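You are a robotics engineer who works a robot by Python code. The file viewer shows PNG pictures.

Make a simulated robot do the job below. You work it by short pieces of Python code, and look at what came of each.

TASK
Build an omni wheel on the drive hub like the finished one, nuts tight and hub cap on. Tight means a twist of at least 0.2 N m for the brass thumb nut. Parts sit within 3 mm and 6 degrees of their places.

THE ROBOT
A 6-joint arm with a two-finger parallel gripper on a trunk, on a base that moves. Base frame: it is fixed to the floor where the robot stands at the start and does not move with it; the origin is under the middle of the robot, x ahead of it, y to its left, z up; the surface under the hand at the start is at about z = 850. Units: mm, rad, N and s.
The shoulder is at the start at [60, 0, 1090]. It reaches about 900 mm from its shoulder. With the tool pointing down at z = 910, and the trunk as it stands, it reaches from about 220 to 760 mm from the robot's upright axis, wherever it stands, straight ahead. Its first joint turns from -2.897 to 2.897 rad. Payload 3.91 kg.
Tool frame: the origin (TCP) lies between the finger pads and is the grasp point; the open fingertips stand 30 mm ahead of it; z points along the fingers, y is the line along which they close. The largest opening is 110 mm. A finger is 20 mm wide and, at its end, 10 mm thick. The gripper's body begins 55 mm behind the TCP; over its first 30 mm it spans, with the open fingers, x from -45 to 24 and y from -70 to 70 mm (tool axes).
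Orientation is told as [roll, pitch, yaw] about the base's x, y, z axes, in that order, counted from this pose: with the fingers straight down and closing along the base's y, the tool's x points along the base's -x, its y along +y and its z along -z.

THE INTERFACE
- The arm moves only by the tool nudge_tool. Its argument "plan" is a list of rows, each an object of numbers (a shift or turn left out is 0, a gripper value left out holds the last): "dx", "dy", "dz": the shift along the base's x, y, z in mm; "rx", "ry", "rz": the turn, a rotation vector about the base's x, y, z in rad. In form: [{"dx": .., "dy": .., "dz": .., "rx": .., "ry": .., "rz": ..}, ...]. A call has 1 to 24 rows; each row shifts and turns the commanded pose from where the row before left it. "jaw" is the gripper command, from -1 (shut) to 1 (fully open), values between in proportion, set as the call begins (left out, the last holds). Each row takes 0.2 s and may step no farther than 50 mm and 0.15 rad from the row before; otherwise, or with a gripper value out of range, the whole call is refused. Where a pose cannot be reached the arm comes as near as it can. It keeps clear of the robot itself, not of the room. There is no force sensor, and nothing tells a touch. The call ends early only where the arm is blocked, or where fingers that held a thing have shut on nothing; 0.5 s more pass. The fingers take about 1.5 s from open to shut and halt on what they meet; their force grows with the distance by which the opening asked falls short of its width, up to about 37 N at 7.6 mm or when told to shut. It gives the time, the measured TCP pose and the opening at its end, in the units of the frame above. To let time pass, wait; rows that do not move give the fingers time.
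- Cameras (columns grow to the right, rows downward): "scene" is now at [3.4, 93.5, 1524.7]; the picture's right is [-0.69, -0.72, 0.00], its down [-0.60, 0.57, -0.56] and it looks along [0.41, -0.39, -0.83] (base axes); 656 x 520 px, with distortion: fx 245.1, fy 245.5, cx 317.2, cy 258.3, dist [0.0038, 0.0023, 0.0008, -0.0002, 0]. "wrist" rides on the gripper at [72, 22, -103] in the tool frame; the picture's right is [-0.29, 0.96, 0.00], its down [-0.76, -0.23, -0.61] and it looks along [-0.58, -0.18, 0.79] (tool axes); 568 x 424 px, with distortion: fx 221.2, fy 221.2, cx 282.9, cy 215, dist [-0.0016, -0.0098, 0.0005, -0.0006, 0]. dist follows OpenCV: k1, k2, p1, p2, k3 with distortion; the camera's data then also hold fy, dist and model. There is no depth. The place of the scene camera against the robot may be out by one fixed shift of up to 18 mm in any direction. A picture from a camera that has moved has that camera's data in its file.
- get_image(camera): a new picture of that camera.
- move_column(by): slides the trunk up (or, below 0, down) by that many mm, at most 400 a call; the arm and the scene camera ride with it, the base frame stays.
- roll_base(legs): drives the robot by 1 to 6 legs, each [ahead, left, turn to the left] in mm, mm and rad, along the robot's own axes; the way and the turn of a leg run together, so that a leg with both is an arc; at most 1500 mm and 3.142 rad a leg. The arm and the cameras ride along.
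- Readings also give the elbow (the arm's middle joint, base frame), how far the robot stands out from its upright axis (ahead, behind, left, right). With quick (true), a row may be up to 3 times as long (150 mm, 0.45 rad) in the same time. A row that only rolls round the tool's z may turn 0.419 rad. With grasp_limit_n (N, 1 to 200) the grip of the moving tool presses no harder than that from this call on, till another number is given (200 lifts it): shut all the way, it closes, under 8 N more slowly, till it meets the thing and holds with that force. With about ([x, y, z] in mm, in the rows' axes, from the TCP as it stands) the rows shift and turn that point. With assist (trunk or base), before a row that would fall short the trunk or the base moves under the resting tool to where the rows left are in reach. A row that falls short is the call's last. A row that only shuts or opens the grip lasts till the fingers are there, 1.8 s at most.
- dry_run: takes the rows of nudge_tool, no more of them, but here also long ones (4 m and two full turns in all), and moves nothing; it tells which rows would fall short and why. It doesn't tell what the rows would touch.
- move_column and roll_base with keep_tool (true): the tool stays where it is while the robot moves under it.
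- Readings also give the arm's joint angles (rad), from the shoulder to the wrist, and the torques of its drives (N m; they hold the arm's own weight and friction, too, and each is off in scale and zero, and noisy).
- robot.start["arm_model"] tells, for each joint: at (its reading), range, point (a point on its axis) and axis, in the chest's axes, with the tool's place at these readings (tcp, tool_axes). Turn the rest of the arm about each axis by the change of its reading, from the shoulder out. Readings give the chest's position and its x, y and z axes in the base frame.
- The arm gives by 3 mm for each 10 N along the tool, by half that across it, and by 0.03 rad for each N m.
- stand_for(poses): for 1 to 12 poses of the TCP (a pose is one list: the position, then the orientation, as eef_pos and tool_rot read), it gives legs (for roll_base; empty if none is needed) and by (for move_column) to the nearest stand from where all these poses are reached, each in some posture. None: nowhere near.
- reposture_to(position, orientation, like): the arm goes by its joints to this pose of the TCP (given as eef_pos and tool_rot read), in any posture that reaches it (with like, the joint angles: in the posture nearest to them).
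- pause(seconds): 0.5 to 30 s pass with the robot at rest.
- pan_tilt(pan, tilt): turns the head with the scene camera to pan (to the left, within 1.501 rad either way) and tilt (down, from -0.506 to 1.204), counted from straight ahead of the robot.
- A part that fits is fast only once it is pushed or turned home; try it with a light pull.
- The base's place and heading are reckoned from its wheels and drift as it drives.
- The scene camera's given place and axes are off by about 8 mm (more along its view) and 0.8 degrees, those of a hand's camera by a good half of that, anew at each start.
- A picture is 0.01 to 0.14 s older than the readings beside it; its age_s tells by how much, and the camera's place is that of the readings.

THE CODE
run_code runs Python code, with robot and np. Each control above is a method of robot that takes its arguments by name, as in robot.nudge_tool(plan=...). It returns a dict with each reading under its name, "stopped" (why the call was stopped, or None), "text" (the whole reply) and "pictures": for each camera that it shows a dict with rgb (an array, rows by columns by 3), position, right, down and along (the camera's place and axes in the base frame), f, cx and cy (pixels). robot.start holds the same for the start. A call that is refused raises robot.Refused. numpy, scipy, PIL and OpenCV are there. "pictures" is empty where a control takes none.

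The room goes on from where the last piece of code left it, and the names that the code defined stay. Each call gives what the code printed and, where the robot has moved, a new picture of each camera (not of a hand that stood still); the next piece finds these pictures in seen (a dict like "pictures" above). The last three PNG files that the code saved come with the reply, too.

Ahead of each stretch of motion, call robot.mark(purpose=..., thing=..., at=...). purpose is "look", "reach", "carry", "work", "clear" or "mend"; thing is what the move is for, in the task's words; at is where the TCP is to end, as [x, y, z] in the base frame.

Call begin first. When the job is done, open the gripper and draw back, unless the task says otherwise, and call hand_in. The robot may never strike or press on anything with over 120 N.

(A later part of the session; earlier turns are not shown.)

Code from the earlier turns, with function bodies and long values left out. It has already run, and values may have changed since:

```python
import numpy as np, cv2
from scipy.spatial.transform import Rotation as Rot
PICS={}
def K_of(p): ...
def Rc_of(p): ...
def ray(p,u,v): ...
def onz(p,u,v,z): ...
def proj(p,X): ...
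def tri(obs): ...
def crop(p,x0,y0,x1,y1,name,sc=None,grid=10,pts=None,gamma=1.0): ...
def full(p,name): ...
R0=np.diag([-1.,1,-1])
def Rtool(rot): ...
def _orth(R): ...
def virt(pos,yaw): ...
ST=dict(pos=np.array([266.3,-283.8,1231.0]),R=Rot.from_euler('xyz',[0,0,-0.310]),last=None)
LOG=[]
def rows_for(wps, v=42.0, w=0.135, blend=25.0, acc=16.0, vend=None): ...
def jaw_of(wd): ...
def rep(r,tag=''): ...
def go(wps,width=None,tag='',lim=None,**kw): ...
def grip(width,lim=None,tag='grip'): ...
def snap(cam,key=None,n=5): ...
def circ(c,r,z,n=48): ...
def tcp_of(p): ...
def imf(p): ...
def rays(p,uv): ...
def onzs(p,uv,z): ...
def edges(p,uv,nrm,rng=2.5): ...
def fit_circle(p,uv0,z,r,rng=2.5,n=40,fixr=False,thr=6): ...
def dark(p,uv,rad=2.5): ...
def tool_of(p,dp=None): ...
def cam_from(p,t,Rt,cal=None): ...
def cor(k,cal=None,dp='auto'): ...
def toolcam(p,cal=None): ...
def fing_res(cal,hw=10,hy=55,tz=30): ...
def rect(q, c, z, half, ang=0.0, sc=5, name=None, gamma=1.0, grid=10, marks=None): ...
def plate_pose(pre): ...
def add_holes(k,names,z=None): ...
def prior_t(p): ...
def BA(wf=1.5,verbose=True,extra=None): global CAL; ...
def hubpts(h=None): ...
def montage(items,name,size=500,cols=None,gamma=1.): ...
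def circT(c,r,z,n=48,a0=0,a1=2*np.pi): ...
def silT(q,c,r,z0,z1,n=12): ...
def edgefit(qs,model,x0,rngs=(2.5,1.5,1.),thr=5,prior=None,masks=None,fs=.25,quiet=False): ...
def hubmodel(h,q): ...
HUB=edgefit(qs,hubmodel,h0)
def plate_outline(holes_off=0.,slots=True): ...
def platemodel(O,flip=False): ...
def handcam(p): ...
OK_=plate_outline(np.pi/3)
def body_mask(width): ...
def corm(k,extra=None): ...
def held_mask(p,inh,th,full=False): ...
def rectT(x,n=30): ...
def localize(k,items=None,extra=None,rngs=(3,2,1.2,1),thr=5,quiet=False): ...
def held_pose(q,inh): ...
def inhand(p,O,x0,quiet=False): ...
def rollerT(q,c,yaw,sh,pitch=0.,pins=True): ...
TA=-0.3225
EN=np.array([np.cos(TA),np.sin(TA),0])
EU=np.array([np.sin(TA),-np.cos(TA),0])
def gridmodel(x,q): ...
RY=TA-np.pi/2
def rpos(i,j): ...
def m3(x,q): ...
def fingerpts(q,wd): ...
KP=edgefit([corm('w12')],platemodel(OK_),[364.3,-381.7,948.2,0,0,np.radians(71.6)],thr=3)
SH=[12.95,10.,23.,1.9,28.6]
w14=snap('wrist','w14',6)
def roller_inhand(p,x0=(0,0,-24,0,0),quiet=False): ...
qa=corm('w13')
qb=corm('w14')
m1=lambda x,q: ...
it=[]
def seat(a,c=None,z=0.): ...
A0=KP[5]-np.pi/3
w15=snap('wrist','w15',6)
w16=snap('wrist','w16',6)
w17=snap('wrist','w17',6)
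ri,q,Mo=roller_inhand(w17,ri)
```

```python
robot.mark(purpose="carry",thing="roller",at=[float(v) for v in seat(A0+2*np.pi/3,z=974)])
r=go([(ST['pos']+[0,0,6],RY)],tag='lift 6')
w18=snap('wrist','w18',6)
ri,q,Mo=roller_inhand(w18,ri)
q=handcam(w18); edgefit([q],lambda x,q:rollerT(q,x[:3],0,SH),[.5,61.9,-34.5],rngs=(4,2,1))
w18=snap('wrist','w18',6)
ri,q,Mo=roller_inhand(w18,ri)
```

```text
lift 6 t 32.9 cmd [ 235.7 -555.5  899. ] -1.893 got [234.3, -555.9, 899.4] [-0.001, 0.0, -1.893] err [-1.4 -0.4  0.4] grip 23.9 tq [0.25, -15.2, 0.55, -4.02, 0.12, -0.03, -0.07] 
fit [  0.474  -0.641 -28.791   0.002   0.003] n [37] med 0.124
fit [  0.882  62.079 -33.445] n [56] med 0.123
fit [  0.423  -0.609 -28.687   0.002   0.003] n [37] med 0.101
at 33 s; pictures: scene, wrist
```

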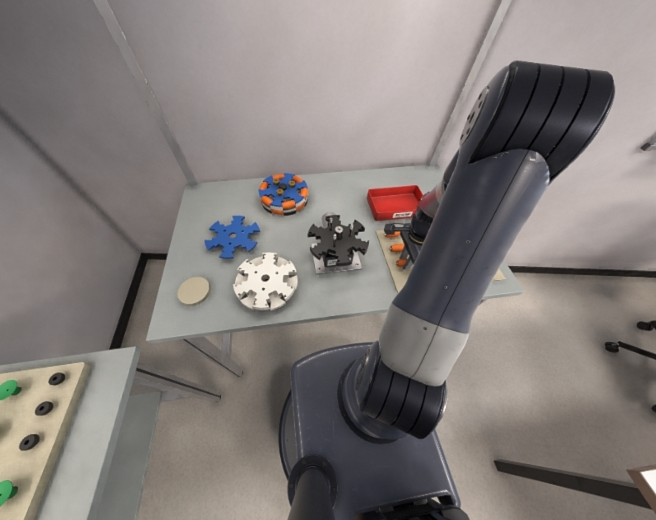

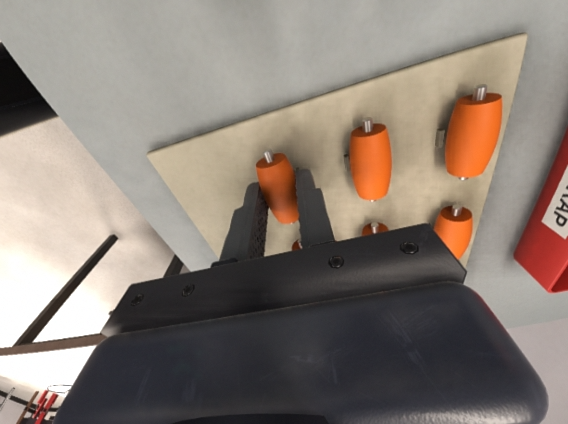

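```python
PLACED=[]
def wrap(a,c=0.,per=2*np.pi): return c+(a-c+per/2)%per-per/2
def hull_mask(q,Ps,dil=3):
    m=np.zeros((424,568),np.uint8)
    for Pp in Ps:
        if (((Pp-q['position'])@q['along'])<.3*np.linalg.norm(Pp-q['position'],axis=1)).any(): continue
        cv2.fillConvexPoly(m,cv2.convexHull(proj(q,Pp).round().astype(np.int32)),1)
    return cv2.dilate(m,np.ones((dil,dil),np.uint8))
def stud(i): 
    a=HUB[2]+i*2*np.pi/3; return HUB[:2]+36*np.array([np.cos(a),np.sin(a)])
def hub_hulls(z0): return [np.vstack([circ(stud(i),4.6,z0+2,12),circ(stud(i),4.6,998,12)]) for i in range(3)]+[np.vstack([circ(HUB,13,z0,16),circ(HUB,13,985,16)])]
def fit_wheel_plate(k,PL,O,extra=()):
    q=corm(k); q['mask']=q['mask']|hull_mask(q,hub_hulls(PL[2])+list(extra)+[rollerT(q,c,y,SH)[:,:3] for c,y in PLACED if c[2]>PL[2]-10],5)
    x=edgefit([q],platemodel(O),[PL[0],PL[1],PL[2],PL[-1]],rngs=(5,3,2,1.2,1),thr=3,prior=[5,5,1.,.01],quiet=True)
    return x,q
def hover_measure(k,a,PL,O,ri0):
    p=PICS[k]; ri,_,_=roller_inhand(p,ri0,quiet=True); q=cor(k); Rh=q['Rt']@R0; c=q['t']+Rh@ri[:3]; yaw=Rot.from_matrix(Rh).as_euler('xyz')[2]+ri[3]
    held=rollerT(q,c,yaw,SH)[:,:3]
    x,q=fit_wheel_plate(k,PL,O,[held]); a2=a+x[3]-PL[-1]; sp=seat(a2,x,x[2]-3.8); d=sp-c; dy=wrap(a2+np.pi/2-yaw,0,np.pi)
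    er=np.array([np.cos(a),np.sin(a),0]); et=np.array([-er[1],er[0],0])
    print('inhand',ri.round(3),'plate',(x-np.r_[PL[:3],PL[-1]]).round(3),'d',d.round(2),'rad/tan',(d@er).round(2),(d@et).round(2),'dyaw',round(dy,4))
    return d,dy,(q,np.vstack([platemodel(O)(x,0)[:,:3],held]),(284,160,150))
a=A0+np.pi; sp=seat(a); yw=wrap(a+np.pi/2,-1.37,np.pi); p0=ST['pos'].copy()
robot.mark(purpose="carry",thing="roller",at=[float(sp[0]),float(sp[1]),974.])
r=go([((p0[0],p0[1],1012),RY),((sp[0],sp[1],1015),yw),((sp[0],sp[1],991),yw)],tag='hover',blend=[70,20],vend=9)
snap('wrist','h0',6)
d,dy,it=hover_measure('h0',a,KP,OK_,ri); montage([it],'a',1000,gamma=.7)
```

```text
hover t 35.6 cmd [ 286.  -398.3  991. ] -1.367 got [285.4, -398.4, 992.4] [0.001, 0.003, -1.368] err [-0.6 -0.1  1.4] grip 23.9 tq [-0.54, -12.05, 0.51, -5.27, -0.04, -0.03, 0.01] 
inhand [  0.26   -0.362 -27.869   0.009   0.013] plate [-1.759  0.389  0.23   0.   ] d [ -1.81   1.32 -19.56] rad/tan 1.5 -1.66 dyaw -0.0061
at 36 s; pictures: scene, wrist, a.png
```

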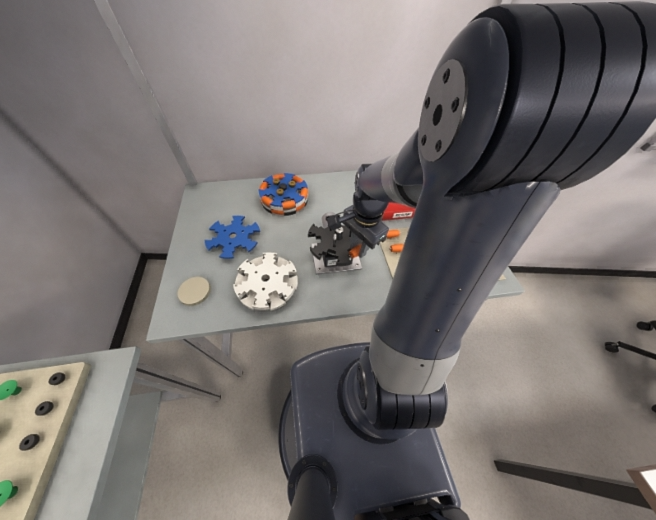

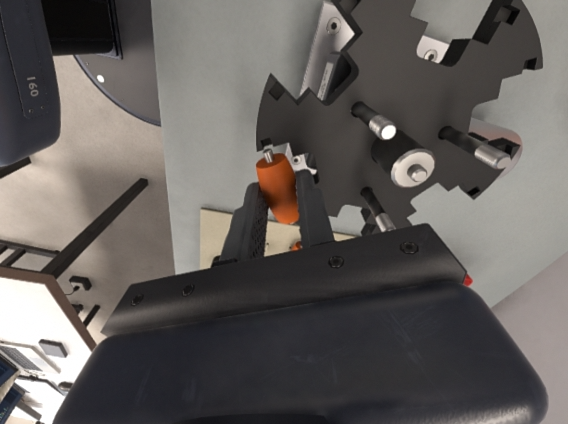

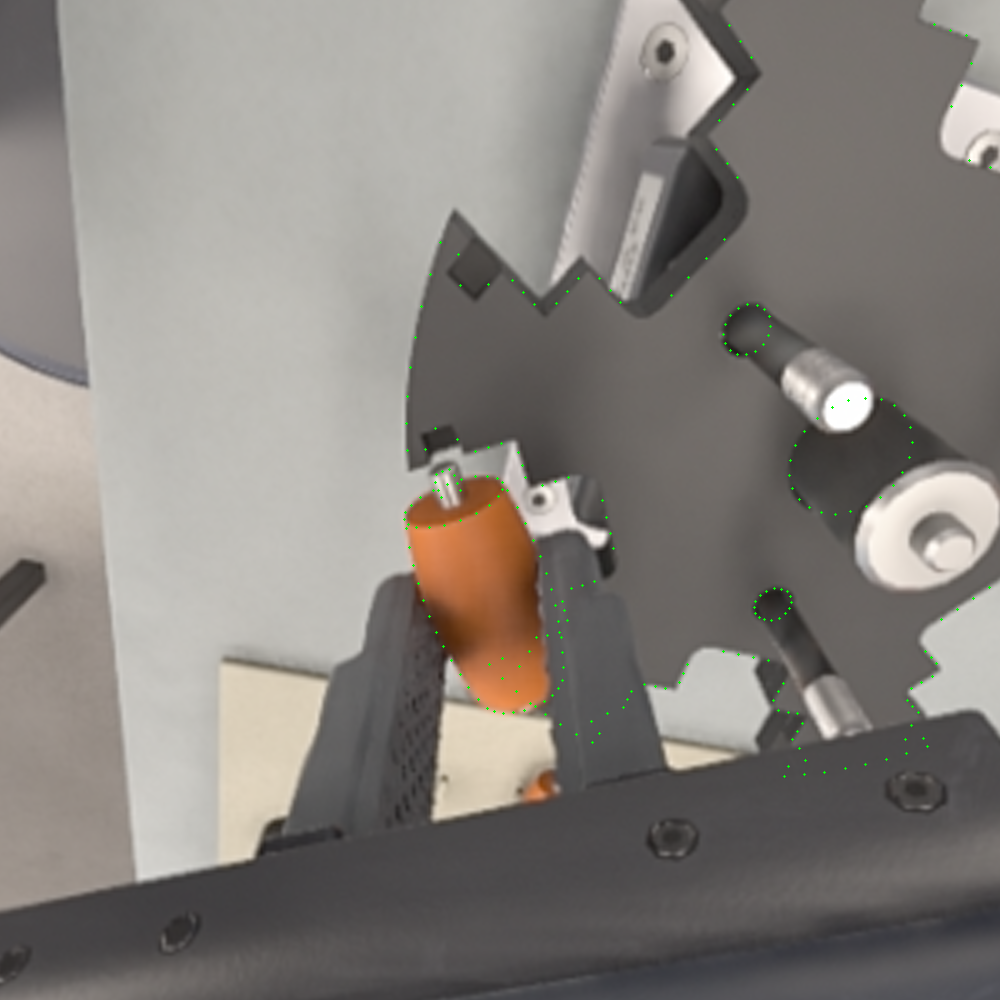

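```python
def hover_measure(k,a,PL,O,ri0):
    p=PICS[k]; ri,_,_=roller_inhand(p,ri0,quiet=True); chg=ri-ri0
    if abs(chg[0])<.8 and abs(chg[2])<1.6 and abs(chg[3])<.03 and abs(chg[4])<.04: ri=np.array(ri0)
    else: print('IN-HAND CHANGED')
    q=cor(k); Rh=q['Rt']@R0; c=q['t']+Rh@ri[:3]; yaw=Rot.from_matrix(Rh).as_euler('xyz')[2]+ri[3]
    held=rollerT(q,c,yaw,SH)[:,:3]
    x,q=fit_wheel_plate(k,PL,O,[held]); a2=a+x[3]-PL[-1]; sp=seat(a2,x,x[2]-3.8); d=sp-c; dy=wrap(a2+np.pi/2-yaw,0,np.pi)
    er=np.array([np.cos(a),np.sin(a),0]); et=np.array([-er[1],er[0],0]); p['platefit']=x
    print('inhand chg',chg.round(3),'plate',(x-np.r_[PL[:3],PL[-1]]).round(3),'d',d.round(2),'rad/tan',(d@er).round(2),(d@et).round(2),'dyaw',round(dy,4))
    return d,dy,(q,np.vstack([platemodel(O)(x,0)[:,:3],held]),(284,175,90))
d,dy,it=hover_measure('h0',a,KP,OK_,ri)
p0=ST['pos'].copy(); t=p0+d
r=go([((t[0],t[1],p0[2]-5),yw+dy),((t[0],t[1],t[2]-.3),yw+dy)],tag='set',blend=2,v=7,acc=6,vend=4)
snap('wrist','p0',6)
d,dy,it=hover_measure('p0',a,KP,OK_,ri); montage([it],'a',1000,gamma=.7)
```

```text
inhand chg [-0.163  0.247  0.818  0.006  0.01 ] plate [-1.759  0.389  0.23   0.   ] d [ -1.6    1.53 -18.74] rad/tan 1.26 -1.82 dyaw 0.0004
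set t 36.7 cmd [ 284.4 -396.8  972. ] -1.366 got [284.0, -396.9, 973.3] [0.001, 0.003, -1.368] err [-0.4 -0.1  1.3] grip 23.9 tq [0.15, -11.25, 0.47, -4.77, -0.05, -0.02, 0.02] 
inhand chg [0.098 0.197 0.501 0.011 0.017] plate [-3.504  0.091  0.186 -0.005] d [ 0.23  0.16 -0.2 ] rad/tan -0.26 -0.11 dyaw -0.0048
at 37 s; pictures: scene, wrist, a.png
```

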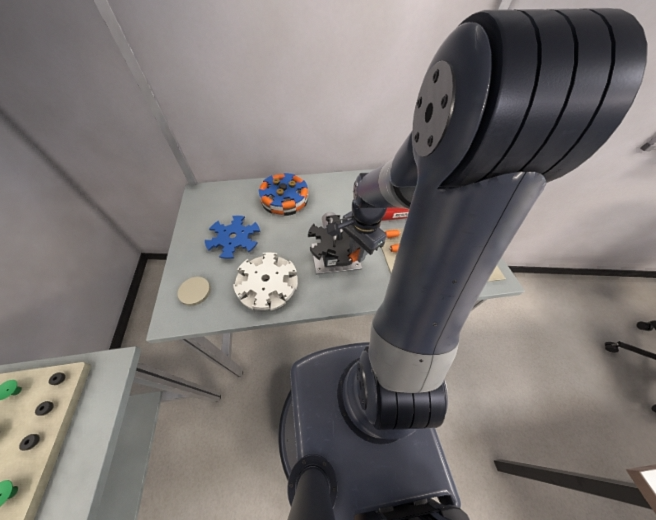

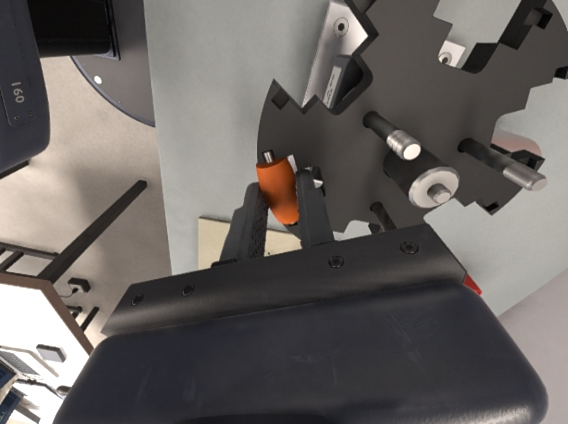

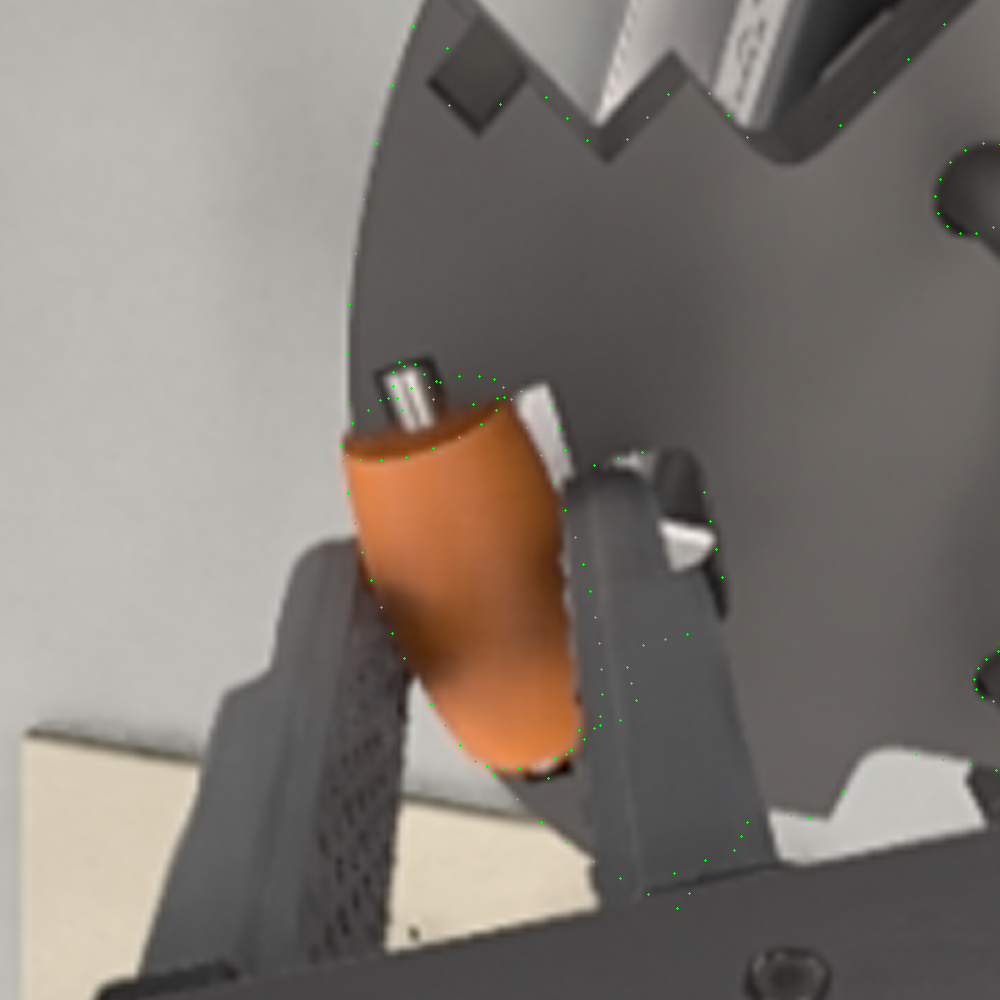

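```python
E_H=np.array([1.0,-1.7])   # apparent shift of things in the hand frame
def app(yaw): # where things measured at yaw -0.3 appear at this yaw
    z=(np.exp(1j*yaw)-np.exp(-.3j))*(E_H[0]+1j*E_H[1]); return np.array([z.real,z.imag,0])
def fl(v): return [round(float(x),1) for x in v]
def release_roller(a,PL,O,key,rise=22):
    p0=ST['pos'].copy(); robot.mark(purpose="clear",thing="roller",at=fl(p0+[0,0,rise]))
    grip(33,tag='open'); p=snap('wrist',key,5)
    q=corm(key); sp=seat(a,PL,PL[2]-3.8); PLACED.append((sp,a+np.pi/2))
    x,_=fit_wheel_plate(key,PL,O); s_=seat(a+x[3]-PL[-1],x,x[2]-3.8)
    m=lambda v,q:rollerT(q,v[:3],v[3],SH,v[4])
    v=edgefit([q],m,np.r_[s_,a+np.pi/2,0],rngs=(3,2,1),prior=[3,3,1,.05,.05],quiet=True)
    print('rests at',(v[:3]-s_).round(2),'yaw',round(v[3]-a-np.pi/2,3),'pitch',round(v[4],3))
    return (q,m(v,q)[:,:3],(284,185,60))
def to_roller(i,j,key,zc,via=None):
    c=rpos(i,j)+app(RY)+[.8,0,0]; p0=ST['pos'].copy()
    robot.mark(purpose="reach",thing="roller",at=fl([c[0],c[1],892.5]))
    w=[((p0[0],p0[1],zc),None)]+(via or [])+[((c[0],c[1],zc-10),RY),((c[0],c[1],915),RY)]
    go(w,tag='over roller',blend=[min(35,(zc-p0[2])/2)]+[50]*len(via or [])+[60],vend=12,w=.145)
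    return look_roller(i,j,key)
def look_roller(i,j,key):
    snap('wrist',key,6); q=corm(key); c=rpos(i,j)+app(RY)
    m=lambda v,q:rollerT(q,v[:3],v[3],SH)
    v=edgefit([q],m,np.r_[c,TA+np.pi/2],rngs=(6,4,2,1.2,1),prior=[9,9,.35,.05],quiet=True)
    Rh=q['Rt']@R0; d=v[:3]-(q['t']+Rh@np.array([0,-.6,-28.3]))
    print('roller',(i,j),(v[:3]-c).round(2),round(v[3]-TA-np.pi/2,3),'t-cmd',(q['t']-ST['pos']).round(2),'d',d.round(2))
    return d,(q,m(v,q)[:,:3],(284,185,70))
it1=release_roller(a,KP,OK_,'r0')
d,it2=to_roller(0,1,'g1',1010)
montage([it1,it2],'a',500,gamma=.8)
```

```text
open t 37.3 cmd [ 284.4 -396.8  972. ] -1.366 got [282.9, -397.4, 974.0] [0.0, 0.001, -1.364] err [-1.5 -0.6  2. ] grip 33.1 tq [0.24, -11.22, 0.47, -5.25, 0.03, 0.06, 0.02] 
rests at [-0.32 -0.44 -0.32] yaw 0.004 pitch 0.014
over roller t 40.0 cmd [ 293.8 -575.6  915. ] -1.893 got [293.4, -575.3, 916.4] [-0.002, 0.003, -1.895] err [-0.4  0.3  1.4] grip 33.1 tq [-0.27, -16.45, 0.48, -5.34, 0.04, -0.05, 0.0] 
roller (0, 1) [-1.74 -1.47 -0.15] 0.005 t-cmd [-1.77 -0.45  1.36] d [ -0.2   -1.37 -23.  ]
at 40 s; pictures: scene, wrist, a.png
```

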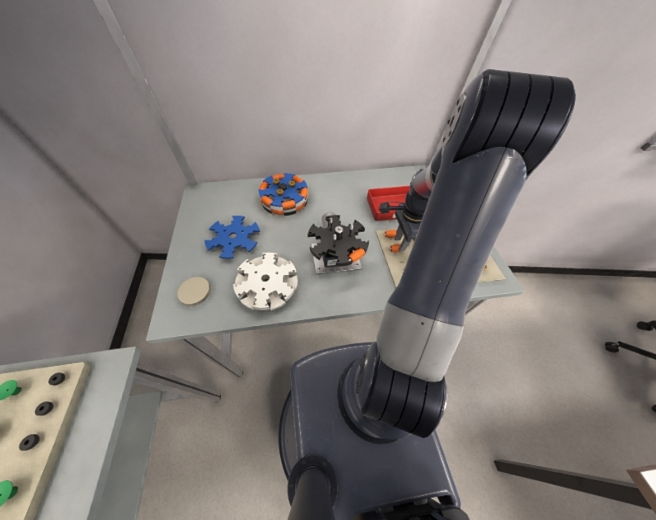

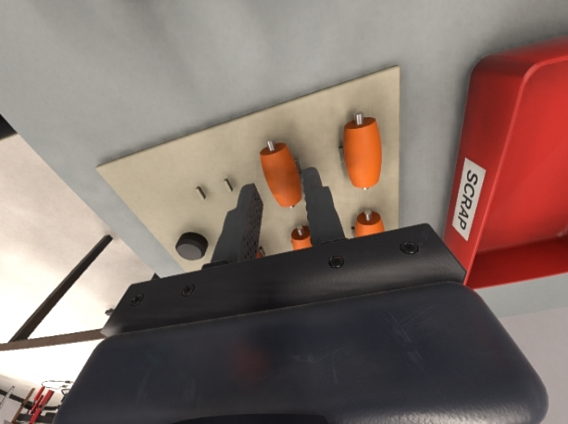

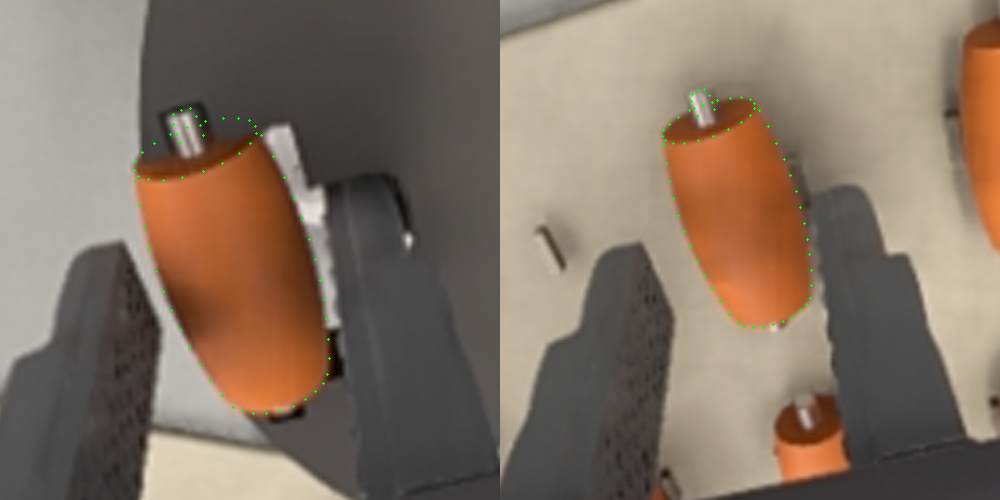

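```python
def hand_points(width,held=None):
    Pp=[[x,sg*(width/2+dy),z] for sg in(-1,1) for x in(-10,0,10) for dy,z in[(0,-31),(10,-31),(0,-15),(11,-15),(0,0),(15,-3),(15,15),(16,35)]]
    Pp+=[[x,y,55] for x in(-24,10,45) for y in np.linspace(-72,72,7)]+[[-72+a,22+b,78] for a in(-25,25) for b in(-25,25)]
    if held is not None: Pp+=list(held)
    return np.array(Pp,float)
HELD_ROLLER=np.array([[s_,r*np.cos(a),-28.5+r*np.sin(a)] for s_,r in[(-29,2.5),(-23,10),(-11,12.4),(0,13),(11,12.4),(23,10),(29,2.5)] for a in np.linspace(0,6.28,8,endpoint=False)])
def cyl_d(Pw,c,r,z0,z1):
    dr=np.linalg.norm(Pw[:,:2]-c[:2],axis=1)-r; dz=np.maximum(Pw[:,2]-z1,z0-Pw[:,2])
    return np.where((dr<0)&(dz<0),np.maximum(dr,dz),np.hypot(np.clip(dr,0,None),np.clip(dz,0,None))).min()
def clearance(wps,width,held,ztop,**kw):
    rows,Q=rows_for(wps,**kw); Hp=hand_points(width,held); out=[]
    for A,B in zip(Q[:-1],Q[1:]):
        m=[1e9,1e9]
        for t in(.25,.5,.75,1):
            q=A+(B-A)*t; Pw=Hp@Rot.from_euler('xyz',q[3:]).as_matrix().T+q[:3]
            m[0]=min(m[0],*[cyl_d(Pw,stud(i),4,930,998) for i in range(3)],cyl_d(Pw,HUB,12,930,994)); m[1]=min(m[1],cyl_d(Pw,HUB,94,930,ztop))
        out.append(m)
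    out=np.array(out); print('rows',len(rows),'stud clr',out[:,0].min().round(),'wheel clr',out[:,1].round().astype(int)); return out
def pick_roller(d,key):
    p0=ST['pos'].copy(); t=p0+d; t[2]=.5*t[2]+.5*892.4
    go([((t[0],t[1],p0[2]-8),RY),(t,RY)],tag='down',blend=3,v=10,acc=8,vend=6)
    r=grip(0); p=snap('wrist',key,6); ri,q,Mo=roller_inhand(p,(0,-.6,-28.3,0,0))
    assert 22.5<r['grip_width']<26 and ri[2]>-29.8, 'bad grip'
    return ri
def carry_roller(a,PL,O,ri,key,zc,via=None):
    yw=wrap(a+np.pi/2,-1.45,np.pi); sp=seat(a,PL,PL[2]-3.8)+app(yw)-Rot.from_euler('z',yw).apply(ri[:3])+BIAS; p0=ST['pos'].copy()
    robot.mark(purpose="carry",thing="roller",at=fl(sp))
    w=[((p0[0],p0[1],zc),RY+.25*(yw-RY))]+(via or [])+[((sp[0],sp[1],zc),yw),((sp[0],sp[1],sp[2]+17),yw)]
    w.insert(0,((p0[0],p0[1],p0[2]+35),RY))
    kw=dict(blend=[15,70]+[40]*len(via or [])+[25],vend=9,w=.145)
    cl=clearance(w,24,HELD_ROLLER,PL[2]+9,**kw); assert cl[:,0].min()>7
    go(w,tag='hover',**kw); snap('wrist',key,6)
    return hover_measure(key,a,PL,O,ri)
def set_roller(a,PL,O,ri,d,dy,key):
    assert np.linalg.norm(d[:2])<4.5 and abs(d[2]+18)<4 and abs(dy)<.05
    p0=ST['pos'].copy(); t=p0+d; yw=ST['yaw']+dy
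    go([((t[0],t[1],p0[2]-5),yw),((t[0],t[1],t[2]-.3),yw)],tag='set',blend=2,v=7,acc=6,vend=4); snap('wrist',key,6)
    return hover_measure(key,a,PL,O,ri)
BIAS=np.array([0.,0,0])
ri=pick_roller(d,'k1')
a=A0+4*np.pi/3
d,dy,it=carry_roller(a,KP,OK_,ri,'h1',1015); montage([it],'a',700,gamma=.7)
```

```text
down t 41.2 cmd [ 293.6 -576.9  892.2] -1.893 got [291.2, -578.3, 893.1] [-0.002, 0.003, -1.895] err [-2.4 -1.4  0.9] grip 33.1 tq [0.06, -17.45, 0.51, -4.72, 0.03, -0.03, -0.05] 
grip t 41.8 cmd [ 293.6 -576.9  892.2] -1.893 got [291.5, -578.4, 892.6] [-0.004, 0.003, -1.895] err [-2.1 -1.5  0.4] grip 23.7 tq [0.21, -18.26, 0.46, -4.59, 0.01, 0.0, -0.07] 
fit [ -1.313  -0.639 -27.492   0.006   0.008] n [37] med 0.09
rows 17 stud clr 13.0 wheel clr [ 23  35  59  83  83  79  70  58  46  35  27  21  16  16   9  -5 -10]
hover t 45.5 cmd [ 340.6 -457.9  989.6] -0.32 got [339.2, -457.7, 990.8] [0.0, 0.002, -0.321] err [-1.4  0.2  1.2] grip 23.7 tq [-0.12, -15.15, 0.45, -5.66, 0.0, 0.03, 0.01] 
inhand chg [-0.142  0.108  0.283 -0.003 -0.007] plate [-2.101 -0.623 -0.534 -0.004] d [  0.62   0.52 -17.33] rad/tan -0.69 0.43 dyaw -0.0086
at 46 s; pictures: scene, wrist, a.png
```

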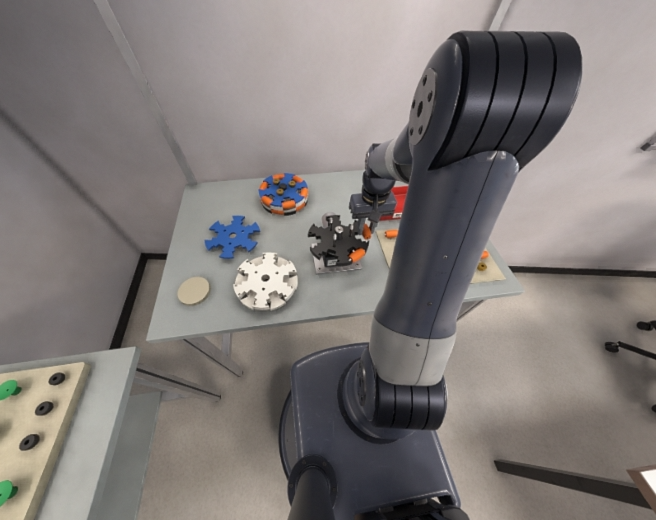

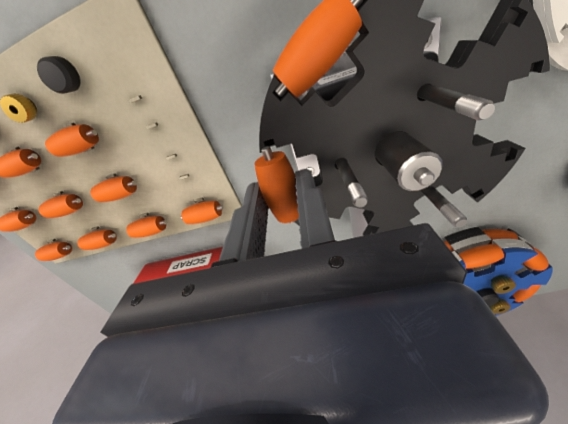

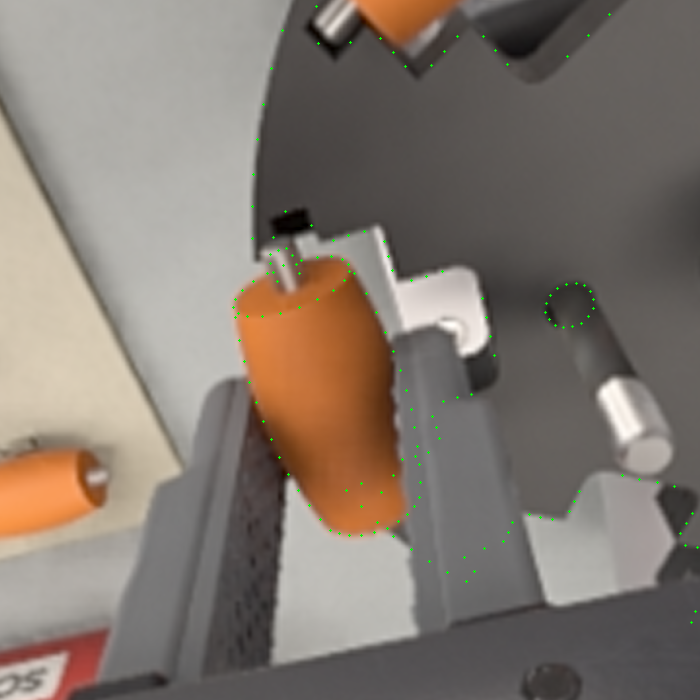

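```python
def seated(d): return np.linalg.norm(d[:2])<1.9 and d[2]>-1.8
d,dy,it0=set_roller(a,KP,OK_,ri,d,dy,'p1')
assert seated(d)
it1=release_roller(a,KP,OK_,'r1')
d,it2=to_roller(0,2,'g2',1010)
assert np.linalg.norm(d[:2])<4
ri=pick_roller(d*[.7,.7,1],'k2')
a=A0+5*np.pi/3
d,dy,it3=carry_roller(a,KP,OK_,ri,'h2',1015); montage([it0,it1,it2,it3],'a',500,gamma=.7)
```

```text
set t 46.7 cmd [ 341.3 -457.4  972. ] -0.328 got [340.1, -457.9, 972.7] [-0.001, 0.003, -0.329] err [-1.2 -0.5  0.7] grip 23.7 tq [-0.38, -14.52, 0.57, -4.51, 0.01, 0.12, 0.03] 
inhand chg [-0.348  0.224  0.82   0.002  0.001] plate [-0.092 -0.763  0.473 -0.002] d [-0.24  0.14  0.35] rad/tan -0.06 -0.27 dyaw 0.0021
open t 47.3 cmd [ 341.3 -457.4  972. ] -0.328 got [338.8, -458.7, 972.3] [-0.001, 0.005, -0.329] err [-2.5 -1.3  0.3] grip 33.0 tq [-0.01, -15.08, 0.53, -5.23, 0.03, -0.01, -0.02] 
rests at [-0.09 -0.01 -0.25] yaw -0.004 pitch 0.01
over roller t 51.2 cmd [ 352.5 -595.2  915. ] -1.893 got [350.2, -596.2, 915.9] [-0.004, 0.003, -1.89] err [-2.3 -1.   0.9] grip 33.0 tq [-0.15, -19.92, 0.52, -5.59, 0.03, 0.07, -0.05] 
roller (0, 2) [ 1.11 -0.45 -0.17] 0.004 t-cmd [-0.53 -0.7   0.56] d [  1.44  -0.03 -22.21]
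down t 52.2 cmd [ 353.5 -595.2  892.6] -1.893 got [353.3, -595.9, 892.6] [-0.004, 0.003, -1.89] err [-0.2 -0.7  0. ] grip 33.0 tq [-0.4, -20.1, 0.47, -5.26, 0.02, -0.02, 0.01] 
grip t 52.8 cmd [ 353.5 -595.2  892.6] -1.893 got [353.1, -595.7, 892.9] [-0.004, 0.003, -1.89] err [-0.4 -0.5  0.3] grip 23.9 tq [0.09, -20.05, 0.58, -5.62, 0.03, 0.05, -0.02] 
fit [  1.042  -0.702 -26.883  -0.001   0.003] n [37] med 0.072
rows 12 stud clr 35.0 wheel clr [ 32  41  65  86  68  45  26  17  15   8  -5 -10]
hover t 56.3 cmd [ 416.5 -439.2  989. ] -2.414 got [414.3, -440.2, 988.4] [0.0, -0.002, -2.411] err [-2.2 -1.  -0.6] grip 23.9 tq [0.45, -17.96, 0.43, -6.15, 0.0, 0.13, -0.07] 
inhand chg [-0.318  0.105  0.646 -0.004  0.001] plate [-3.869  1.194 -0.582 -0.006] d [  1.94  -0.3  -16.65] rad/tan 1.52 1.25 dyaw -0.0086
at 56 s; pictures: scene, wrist, a.png
```

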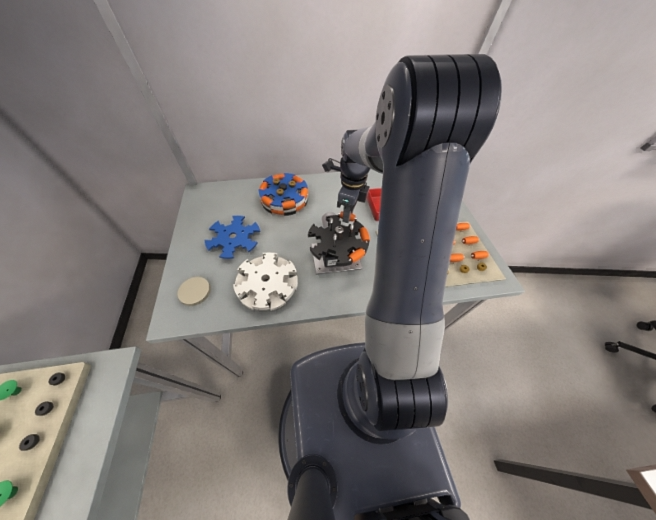

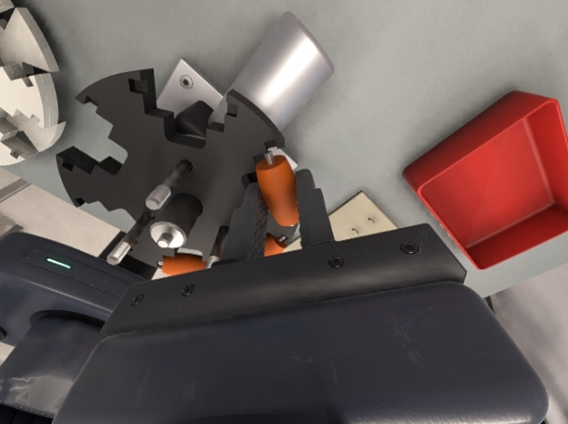

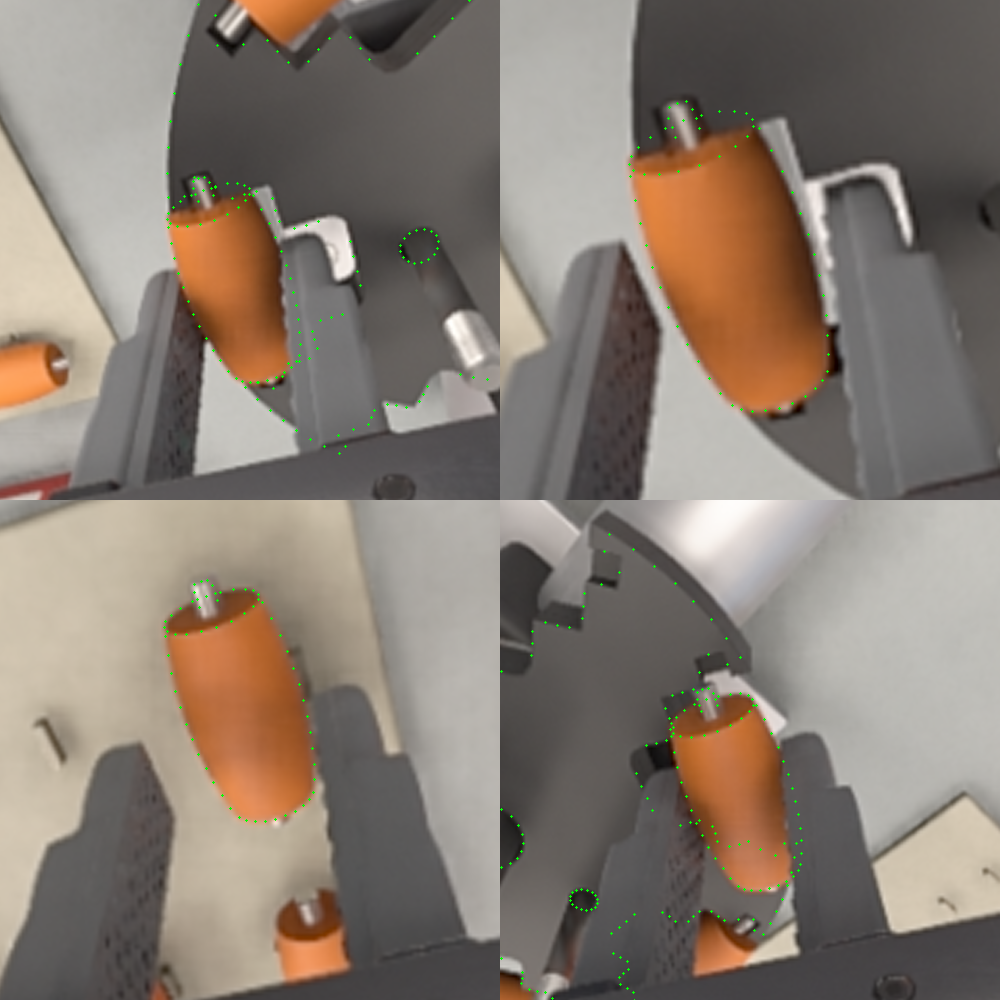

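```python
def to_roller(i,j,key,zc,via=None,ztop=958):
    c=rpos(i,j)+app(RY)+[1.2,0,0]; p0=ST['pos'].copy()
    robot.mark(purpose="reach",thing="roller",at=fl([c[0],c[1],892.5]))
    w=[((p0[0],p0[1],zc),None)]+(via or [])+[((c[0],c[1],min(zc-10,1025)),RY),((c[0],c[1],915),RY)]
    kw=dict(blend=[min(25,(zc-p0[2])/2)]+[50]*len(via or [])+[60],vend=12,w=.145)
    cl=clearance(w,33,None,ztop,**kw); assert cl[:,0].min()>6
    go(w,tag='over roller',**kw)
    return look_roller(i,j,key)
def pick_roller(d,key):
    p0=ST['pos'].copy(); t=p0+d; t[2]=.5*t[2]+.5*893.
    go([((t[0],t[1],p0[2]-8),RY),(t,RY)],tag='down',blend=3,v=10,acc=8,vend=6)
    r=grip(0); p=snap('wrist',key,6); ri,q,Mo=roller_inhand(p,(0,-.6,-27.8,0,0))
    assert 22.5<r['grip_width']<26 and ri[2]>-29.8, 'bad grip'
    return ri
BIAS=np.array([.6,0.3,0])
d,dy,it0=set_roller(a,KP,OK_,ri,d,dy*.5,'p2')
assert seated(d)
it1=release_roller(a,KP,OK_,'r2')
d,it2=to_roller(1,2,'g3',1010)
assert np.linalg.norm(d[:2])<4
ri=pick_roller(d*[.7,.7,1],'k3')
a=A0
d,dy,it3=carry_roller(a,KP,OK_,ri,'h3',1018,via=[((452,-455,1018),-1.37)]); montage([it0,it1,it2,it3],'a',500,gamma=.7)
```

```text
set t 57.4 cmd [ 418.4 -439.5  972. ] -2.418 got [415.3, -440.9, 973.0] [-0.002, -0.003, -2.416] err [-3.1 -1.4  1. ] grip 23.9 tq [0.02, -18.09, 0.54, -5.99, -0.06, 0.0, 0.04] 
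inhand chg [-0.433  0.122  0.798 -0.005 -0.002] plate [-3.446  1.129 -0.294 -0.005] d [-0.43 -0.68 -0.65] rad/tan 0.22 -0.77 dyaw 0.0003
open t 58.0 cmd [ 418.4 -439.5  972. ] -2.418 got [415.4, -440.5, 973.3] [-0.002, -0.003, -2.416] err [-3.  -1.   1.3] grip 32.9 tq [-0.02, -17.93, 0.5, -6.26, 0.01, 0.07, -0.04] 
rests at [0.67 1.04 1.09] yaw -0.007 pitch -0.006
rows 13 stud clr 31.0 wheel clr [-14   0  18  19  22  47  78 110 139 138 122 115 113]
over roller t 61.7 cmd [ 326.1 -675.4  915. ] -1.893 got [321.9, -675.8, 916.2] [-0.005, -0.002, -1.896] err [-4.2 -0.4  1.2] grip 32.9 tq [-0.33, -21.22, 0.49, -5.91, -0.02, -0.04, 0.01] 
roller (1, 2) [-1.91 -2.16 -1.53] 0.004 t-cmd [-5.61 -0.93 -0.07] d [  3.14  -1.42 -22.95]
down t 62.8 cmd [ 328.3 -676.4  892.5] -1.893 got [325.5, -678.0, 892.7] [-0.005, -0.002, -1.896] err [-2.8 -1.6  0.2] grip 32.9 tq [0.25, -21.21, 0.48, -5.72, 0.02, -0.01, -0.06] 
grip t 63.6 cmd [ 328.3 -676.4  892.5] -1.893 got [325.1, -677.9, 892.8] [-0.005, -0.002, -1.896] err [-3.2 -1.5  0.3] grip 23.9 tq [-0.04, -21.32, 0.43, -5.98, 0.02, 0.07, -0.03] 
fit [ -0.763  -0.636 -27.915   0.003   0.003] n [39] med 0.089
rows 16 stud clr 12.0 wheel clr [109 112 123 141 142 112  83  58  38  25  20  19  18   9  -4  -9]
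hover t 67.3 cmd [ 442.2 -365.7  990. ] -1.367 got [439.6, -366.2, 992.8] [-0.001, 0.005, -1.371] err [-2.6 -0.5  2.8] grip 23.9 tq [-0.49, -17.97, 0.44, -6.16, -0.01, -0.03, 0.02] 
inhand chg [-0.566  0.138  0.993 -0.003 -0.006] plate [-2.291 -0.094 -0.553 -0.003] d [  1.84  -1.33 -19.13] rad/tan 1.54 -1.68 dyaw -0.0018
at 67 s; pictures: scene, wrist, a.png
```

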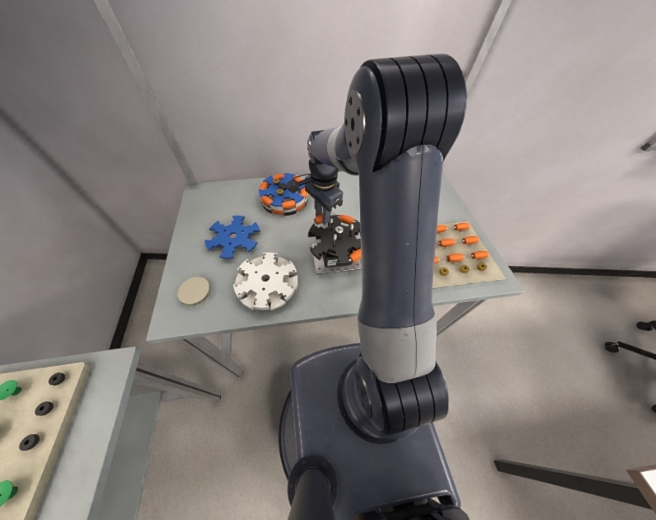

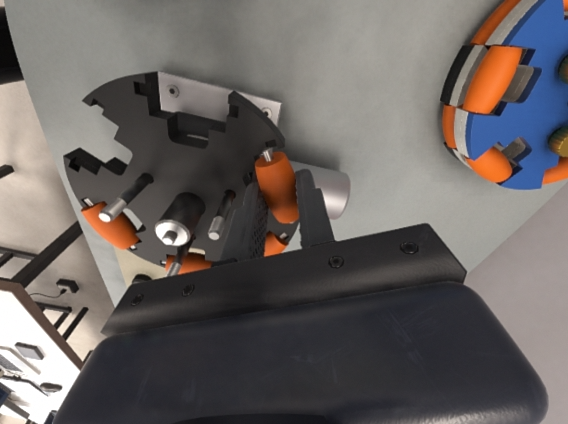

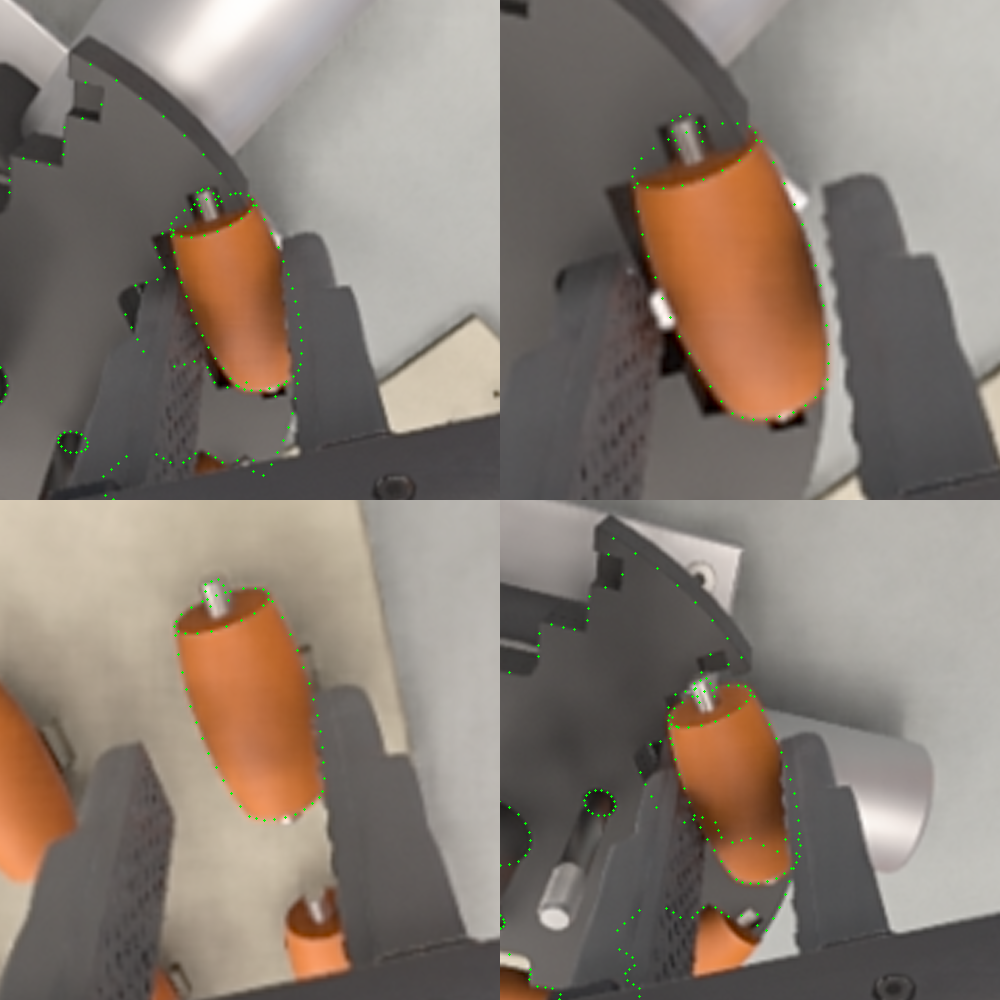

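```python
def resync(g=.7,n=2):
    e=np.mean([np.array(l[3]['eef_pos'])-l[1] for l in LOG[-n:]],axis=0); ST['pos'][:2]+=g*e[:2]
d,dy,it0=set_roller(a,KP,OK_,ri,d*[.85,.85,1],dy*.5,'p3')
assert seated(d)
it1=release_roller(a,KP,OK_,'r3')
resync()
d,it2=to_roller(1,1,'g4',1015,via=[((445,-460,1015),-1.5)])
assert np.linalg.norm(d[:2])<4
ri=pick_roller(d*[.7,.7,1],'k4')
resync(.5)
a=A0+np.pi/3
d,dy,it3=carry_roller(a,KP,OK_,ri,'h4',1056); montage([it0,it1,it2,it3],'a',500,gamma=.7)
crop(PICS['h3'],430,0,568,200,'b')
```

```text
set t 68.2 cmd [ 443.7 -366.8  970.6] -1.368 got [442.1, -367.6, 972.6] [-0.001, 0.003, -1.371] err [-1.6 -0.8  2. ] grip 23.9 tq [-0.26, -15.96, 0.43, -4.8, -0.04, 0.01, 0.01] 
inhand chg [0.257 0.207 0.399 0.005 0.025] plate [-1.379 -0.818  0.583 -0.006] d [-0.39  0.02 -0.42] rad/tan -0.38 0.1 dyaw -0.0025
open t 68.9 cmd [ 443.7 -366.8  970.6] -1.368 got [441.8, -367.4, 972.3] [-0.002, -0.001, -1.372] err [-1.9 -0.6  1.7] grip 32.9 tq [0.23, -18.08, 0.49, -5.85, 0.11, 0.13, -0.06] 
rests at [ 0.44 -0.12  0.51] yaw -0.004 pitch -0.008
rows 15 stud clr 8.0 wheel clr [-13  -1  21  26  25  25  34  56  83 113 137 134 117 108 106]
over roller t 72.2 cmd [ 267.4 -655.8  915. ] -1.893 got [266.5, -657.3, 916.7] [0.001, -0.002, -1.891] err [-0.9 -1.5  1.7] grip 32.9 tq [-0.48, -19.64, 0.54, -5.82, 0.02, 0.02, 0.02] 
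roller (1, 1) [-1.58 -1.37  0.2 ] 0.004 t-cmd [-1.73 -0.85  2.27] d [ -0.44  -0.71 -23.56]
down t 73.5 cmd [ 267.1 -656.3  892.2] -1.893 got [265.0, -656.0, 894.9] [0.001, -0.002, -1.891] err [-2.1  0.3  2.7] grip 32.9 tq [0.15, -18.95, 0.58, -5.29, 0.02, -0.04, -0.03] 
grip t 74.0 cmd [ 267.1 -656.3  892.2] -1.893 got [264.6, -656.0, 895.2] [0.001, -0.002, -1.891] err [-2.5  0.3  3. ] grip 23.9 tq [-0.06, -19.44, 0.44, -5.32, 0.01, 0.04, -0.02] 
fit [  1.013  -0.639 -28.88    0.004   0.002] n [38] med 0.119
rows 22 stud clr 17.0 wheel clr [102 105 117 132 151 167 152 127 103  82  68  58  57  57  57  57  57  56  33  11  -3  -8]
hover t 78.8 cmd [ 389.3 -305.   991. ] -0.32 got [390.0, -304.9, 992.0] [-0.003, -0.001, -0.321] err [0.7 0.1 1. ] grip 23.9 tq [-0.52, -14.81, 0.49, -6.16, -0.06, 0.13, 0.01] 
inhand chg [-0.552  0.073  1.064 -0.006 -0.008] plate [-1.057  0.338 -0.101 -0.004] d [ -1.8    0.11 -17.81] rad/tan -0.46 1.74 dyaw -0.0061
at 79 s; pictures: scene, wrist, a.png, b.png
```

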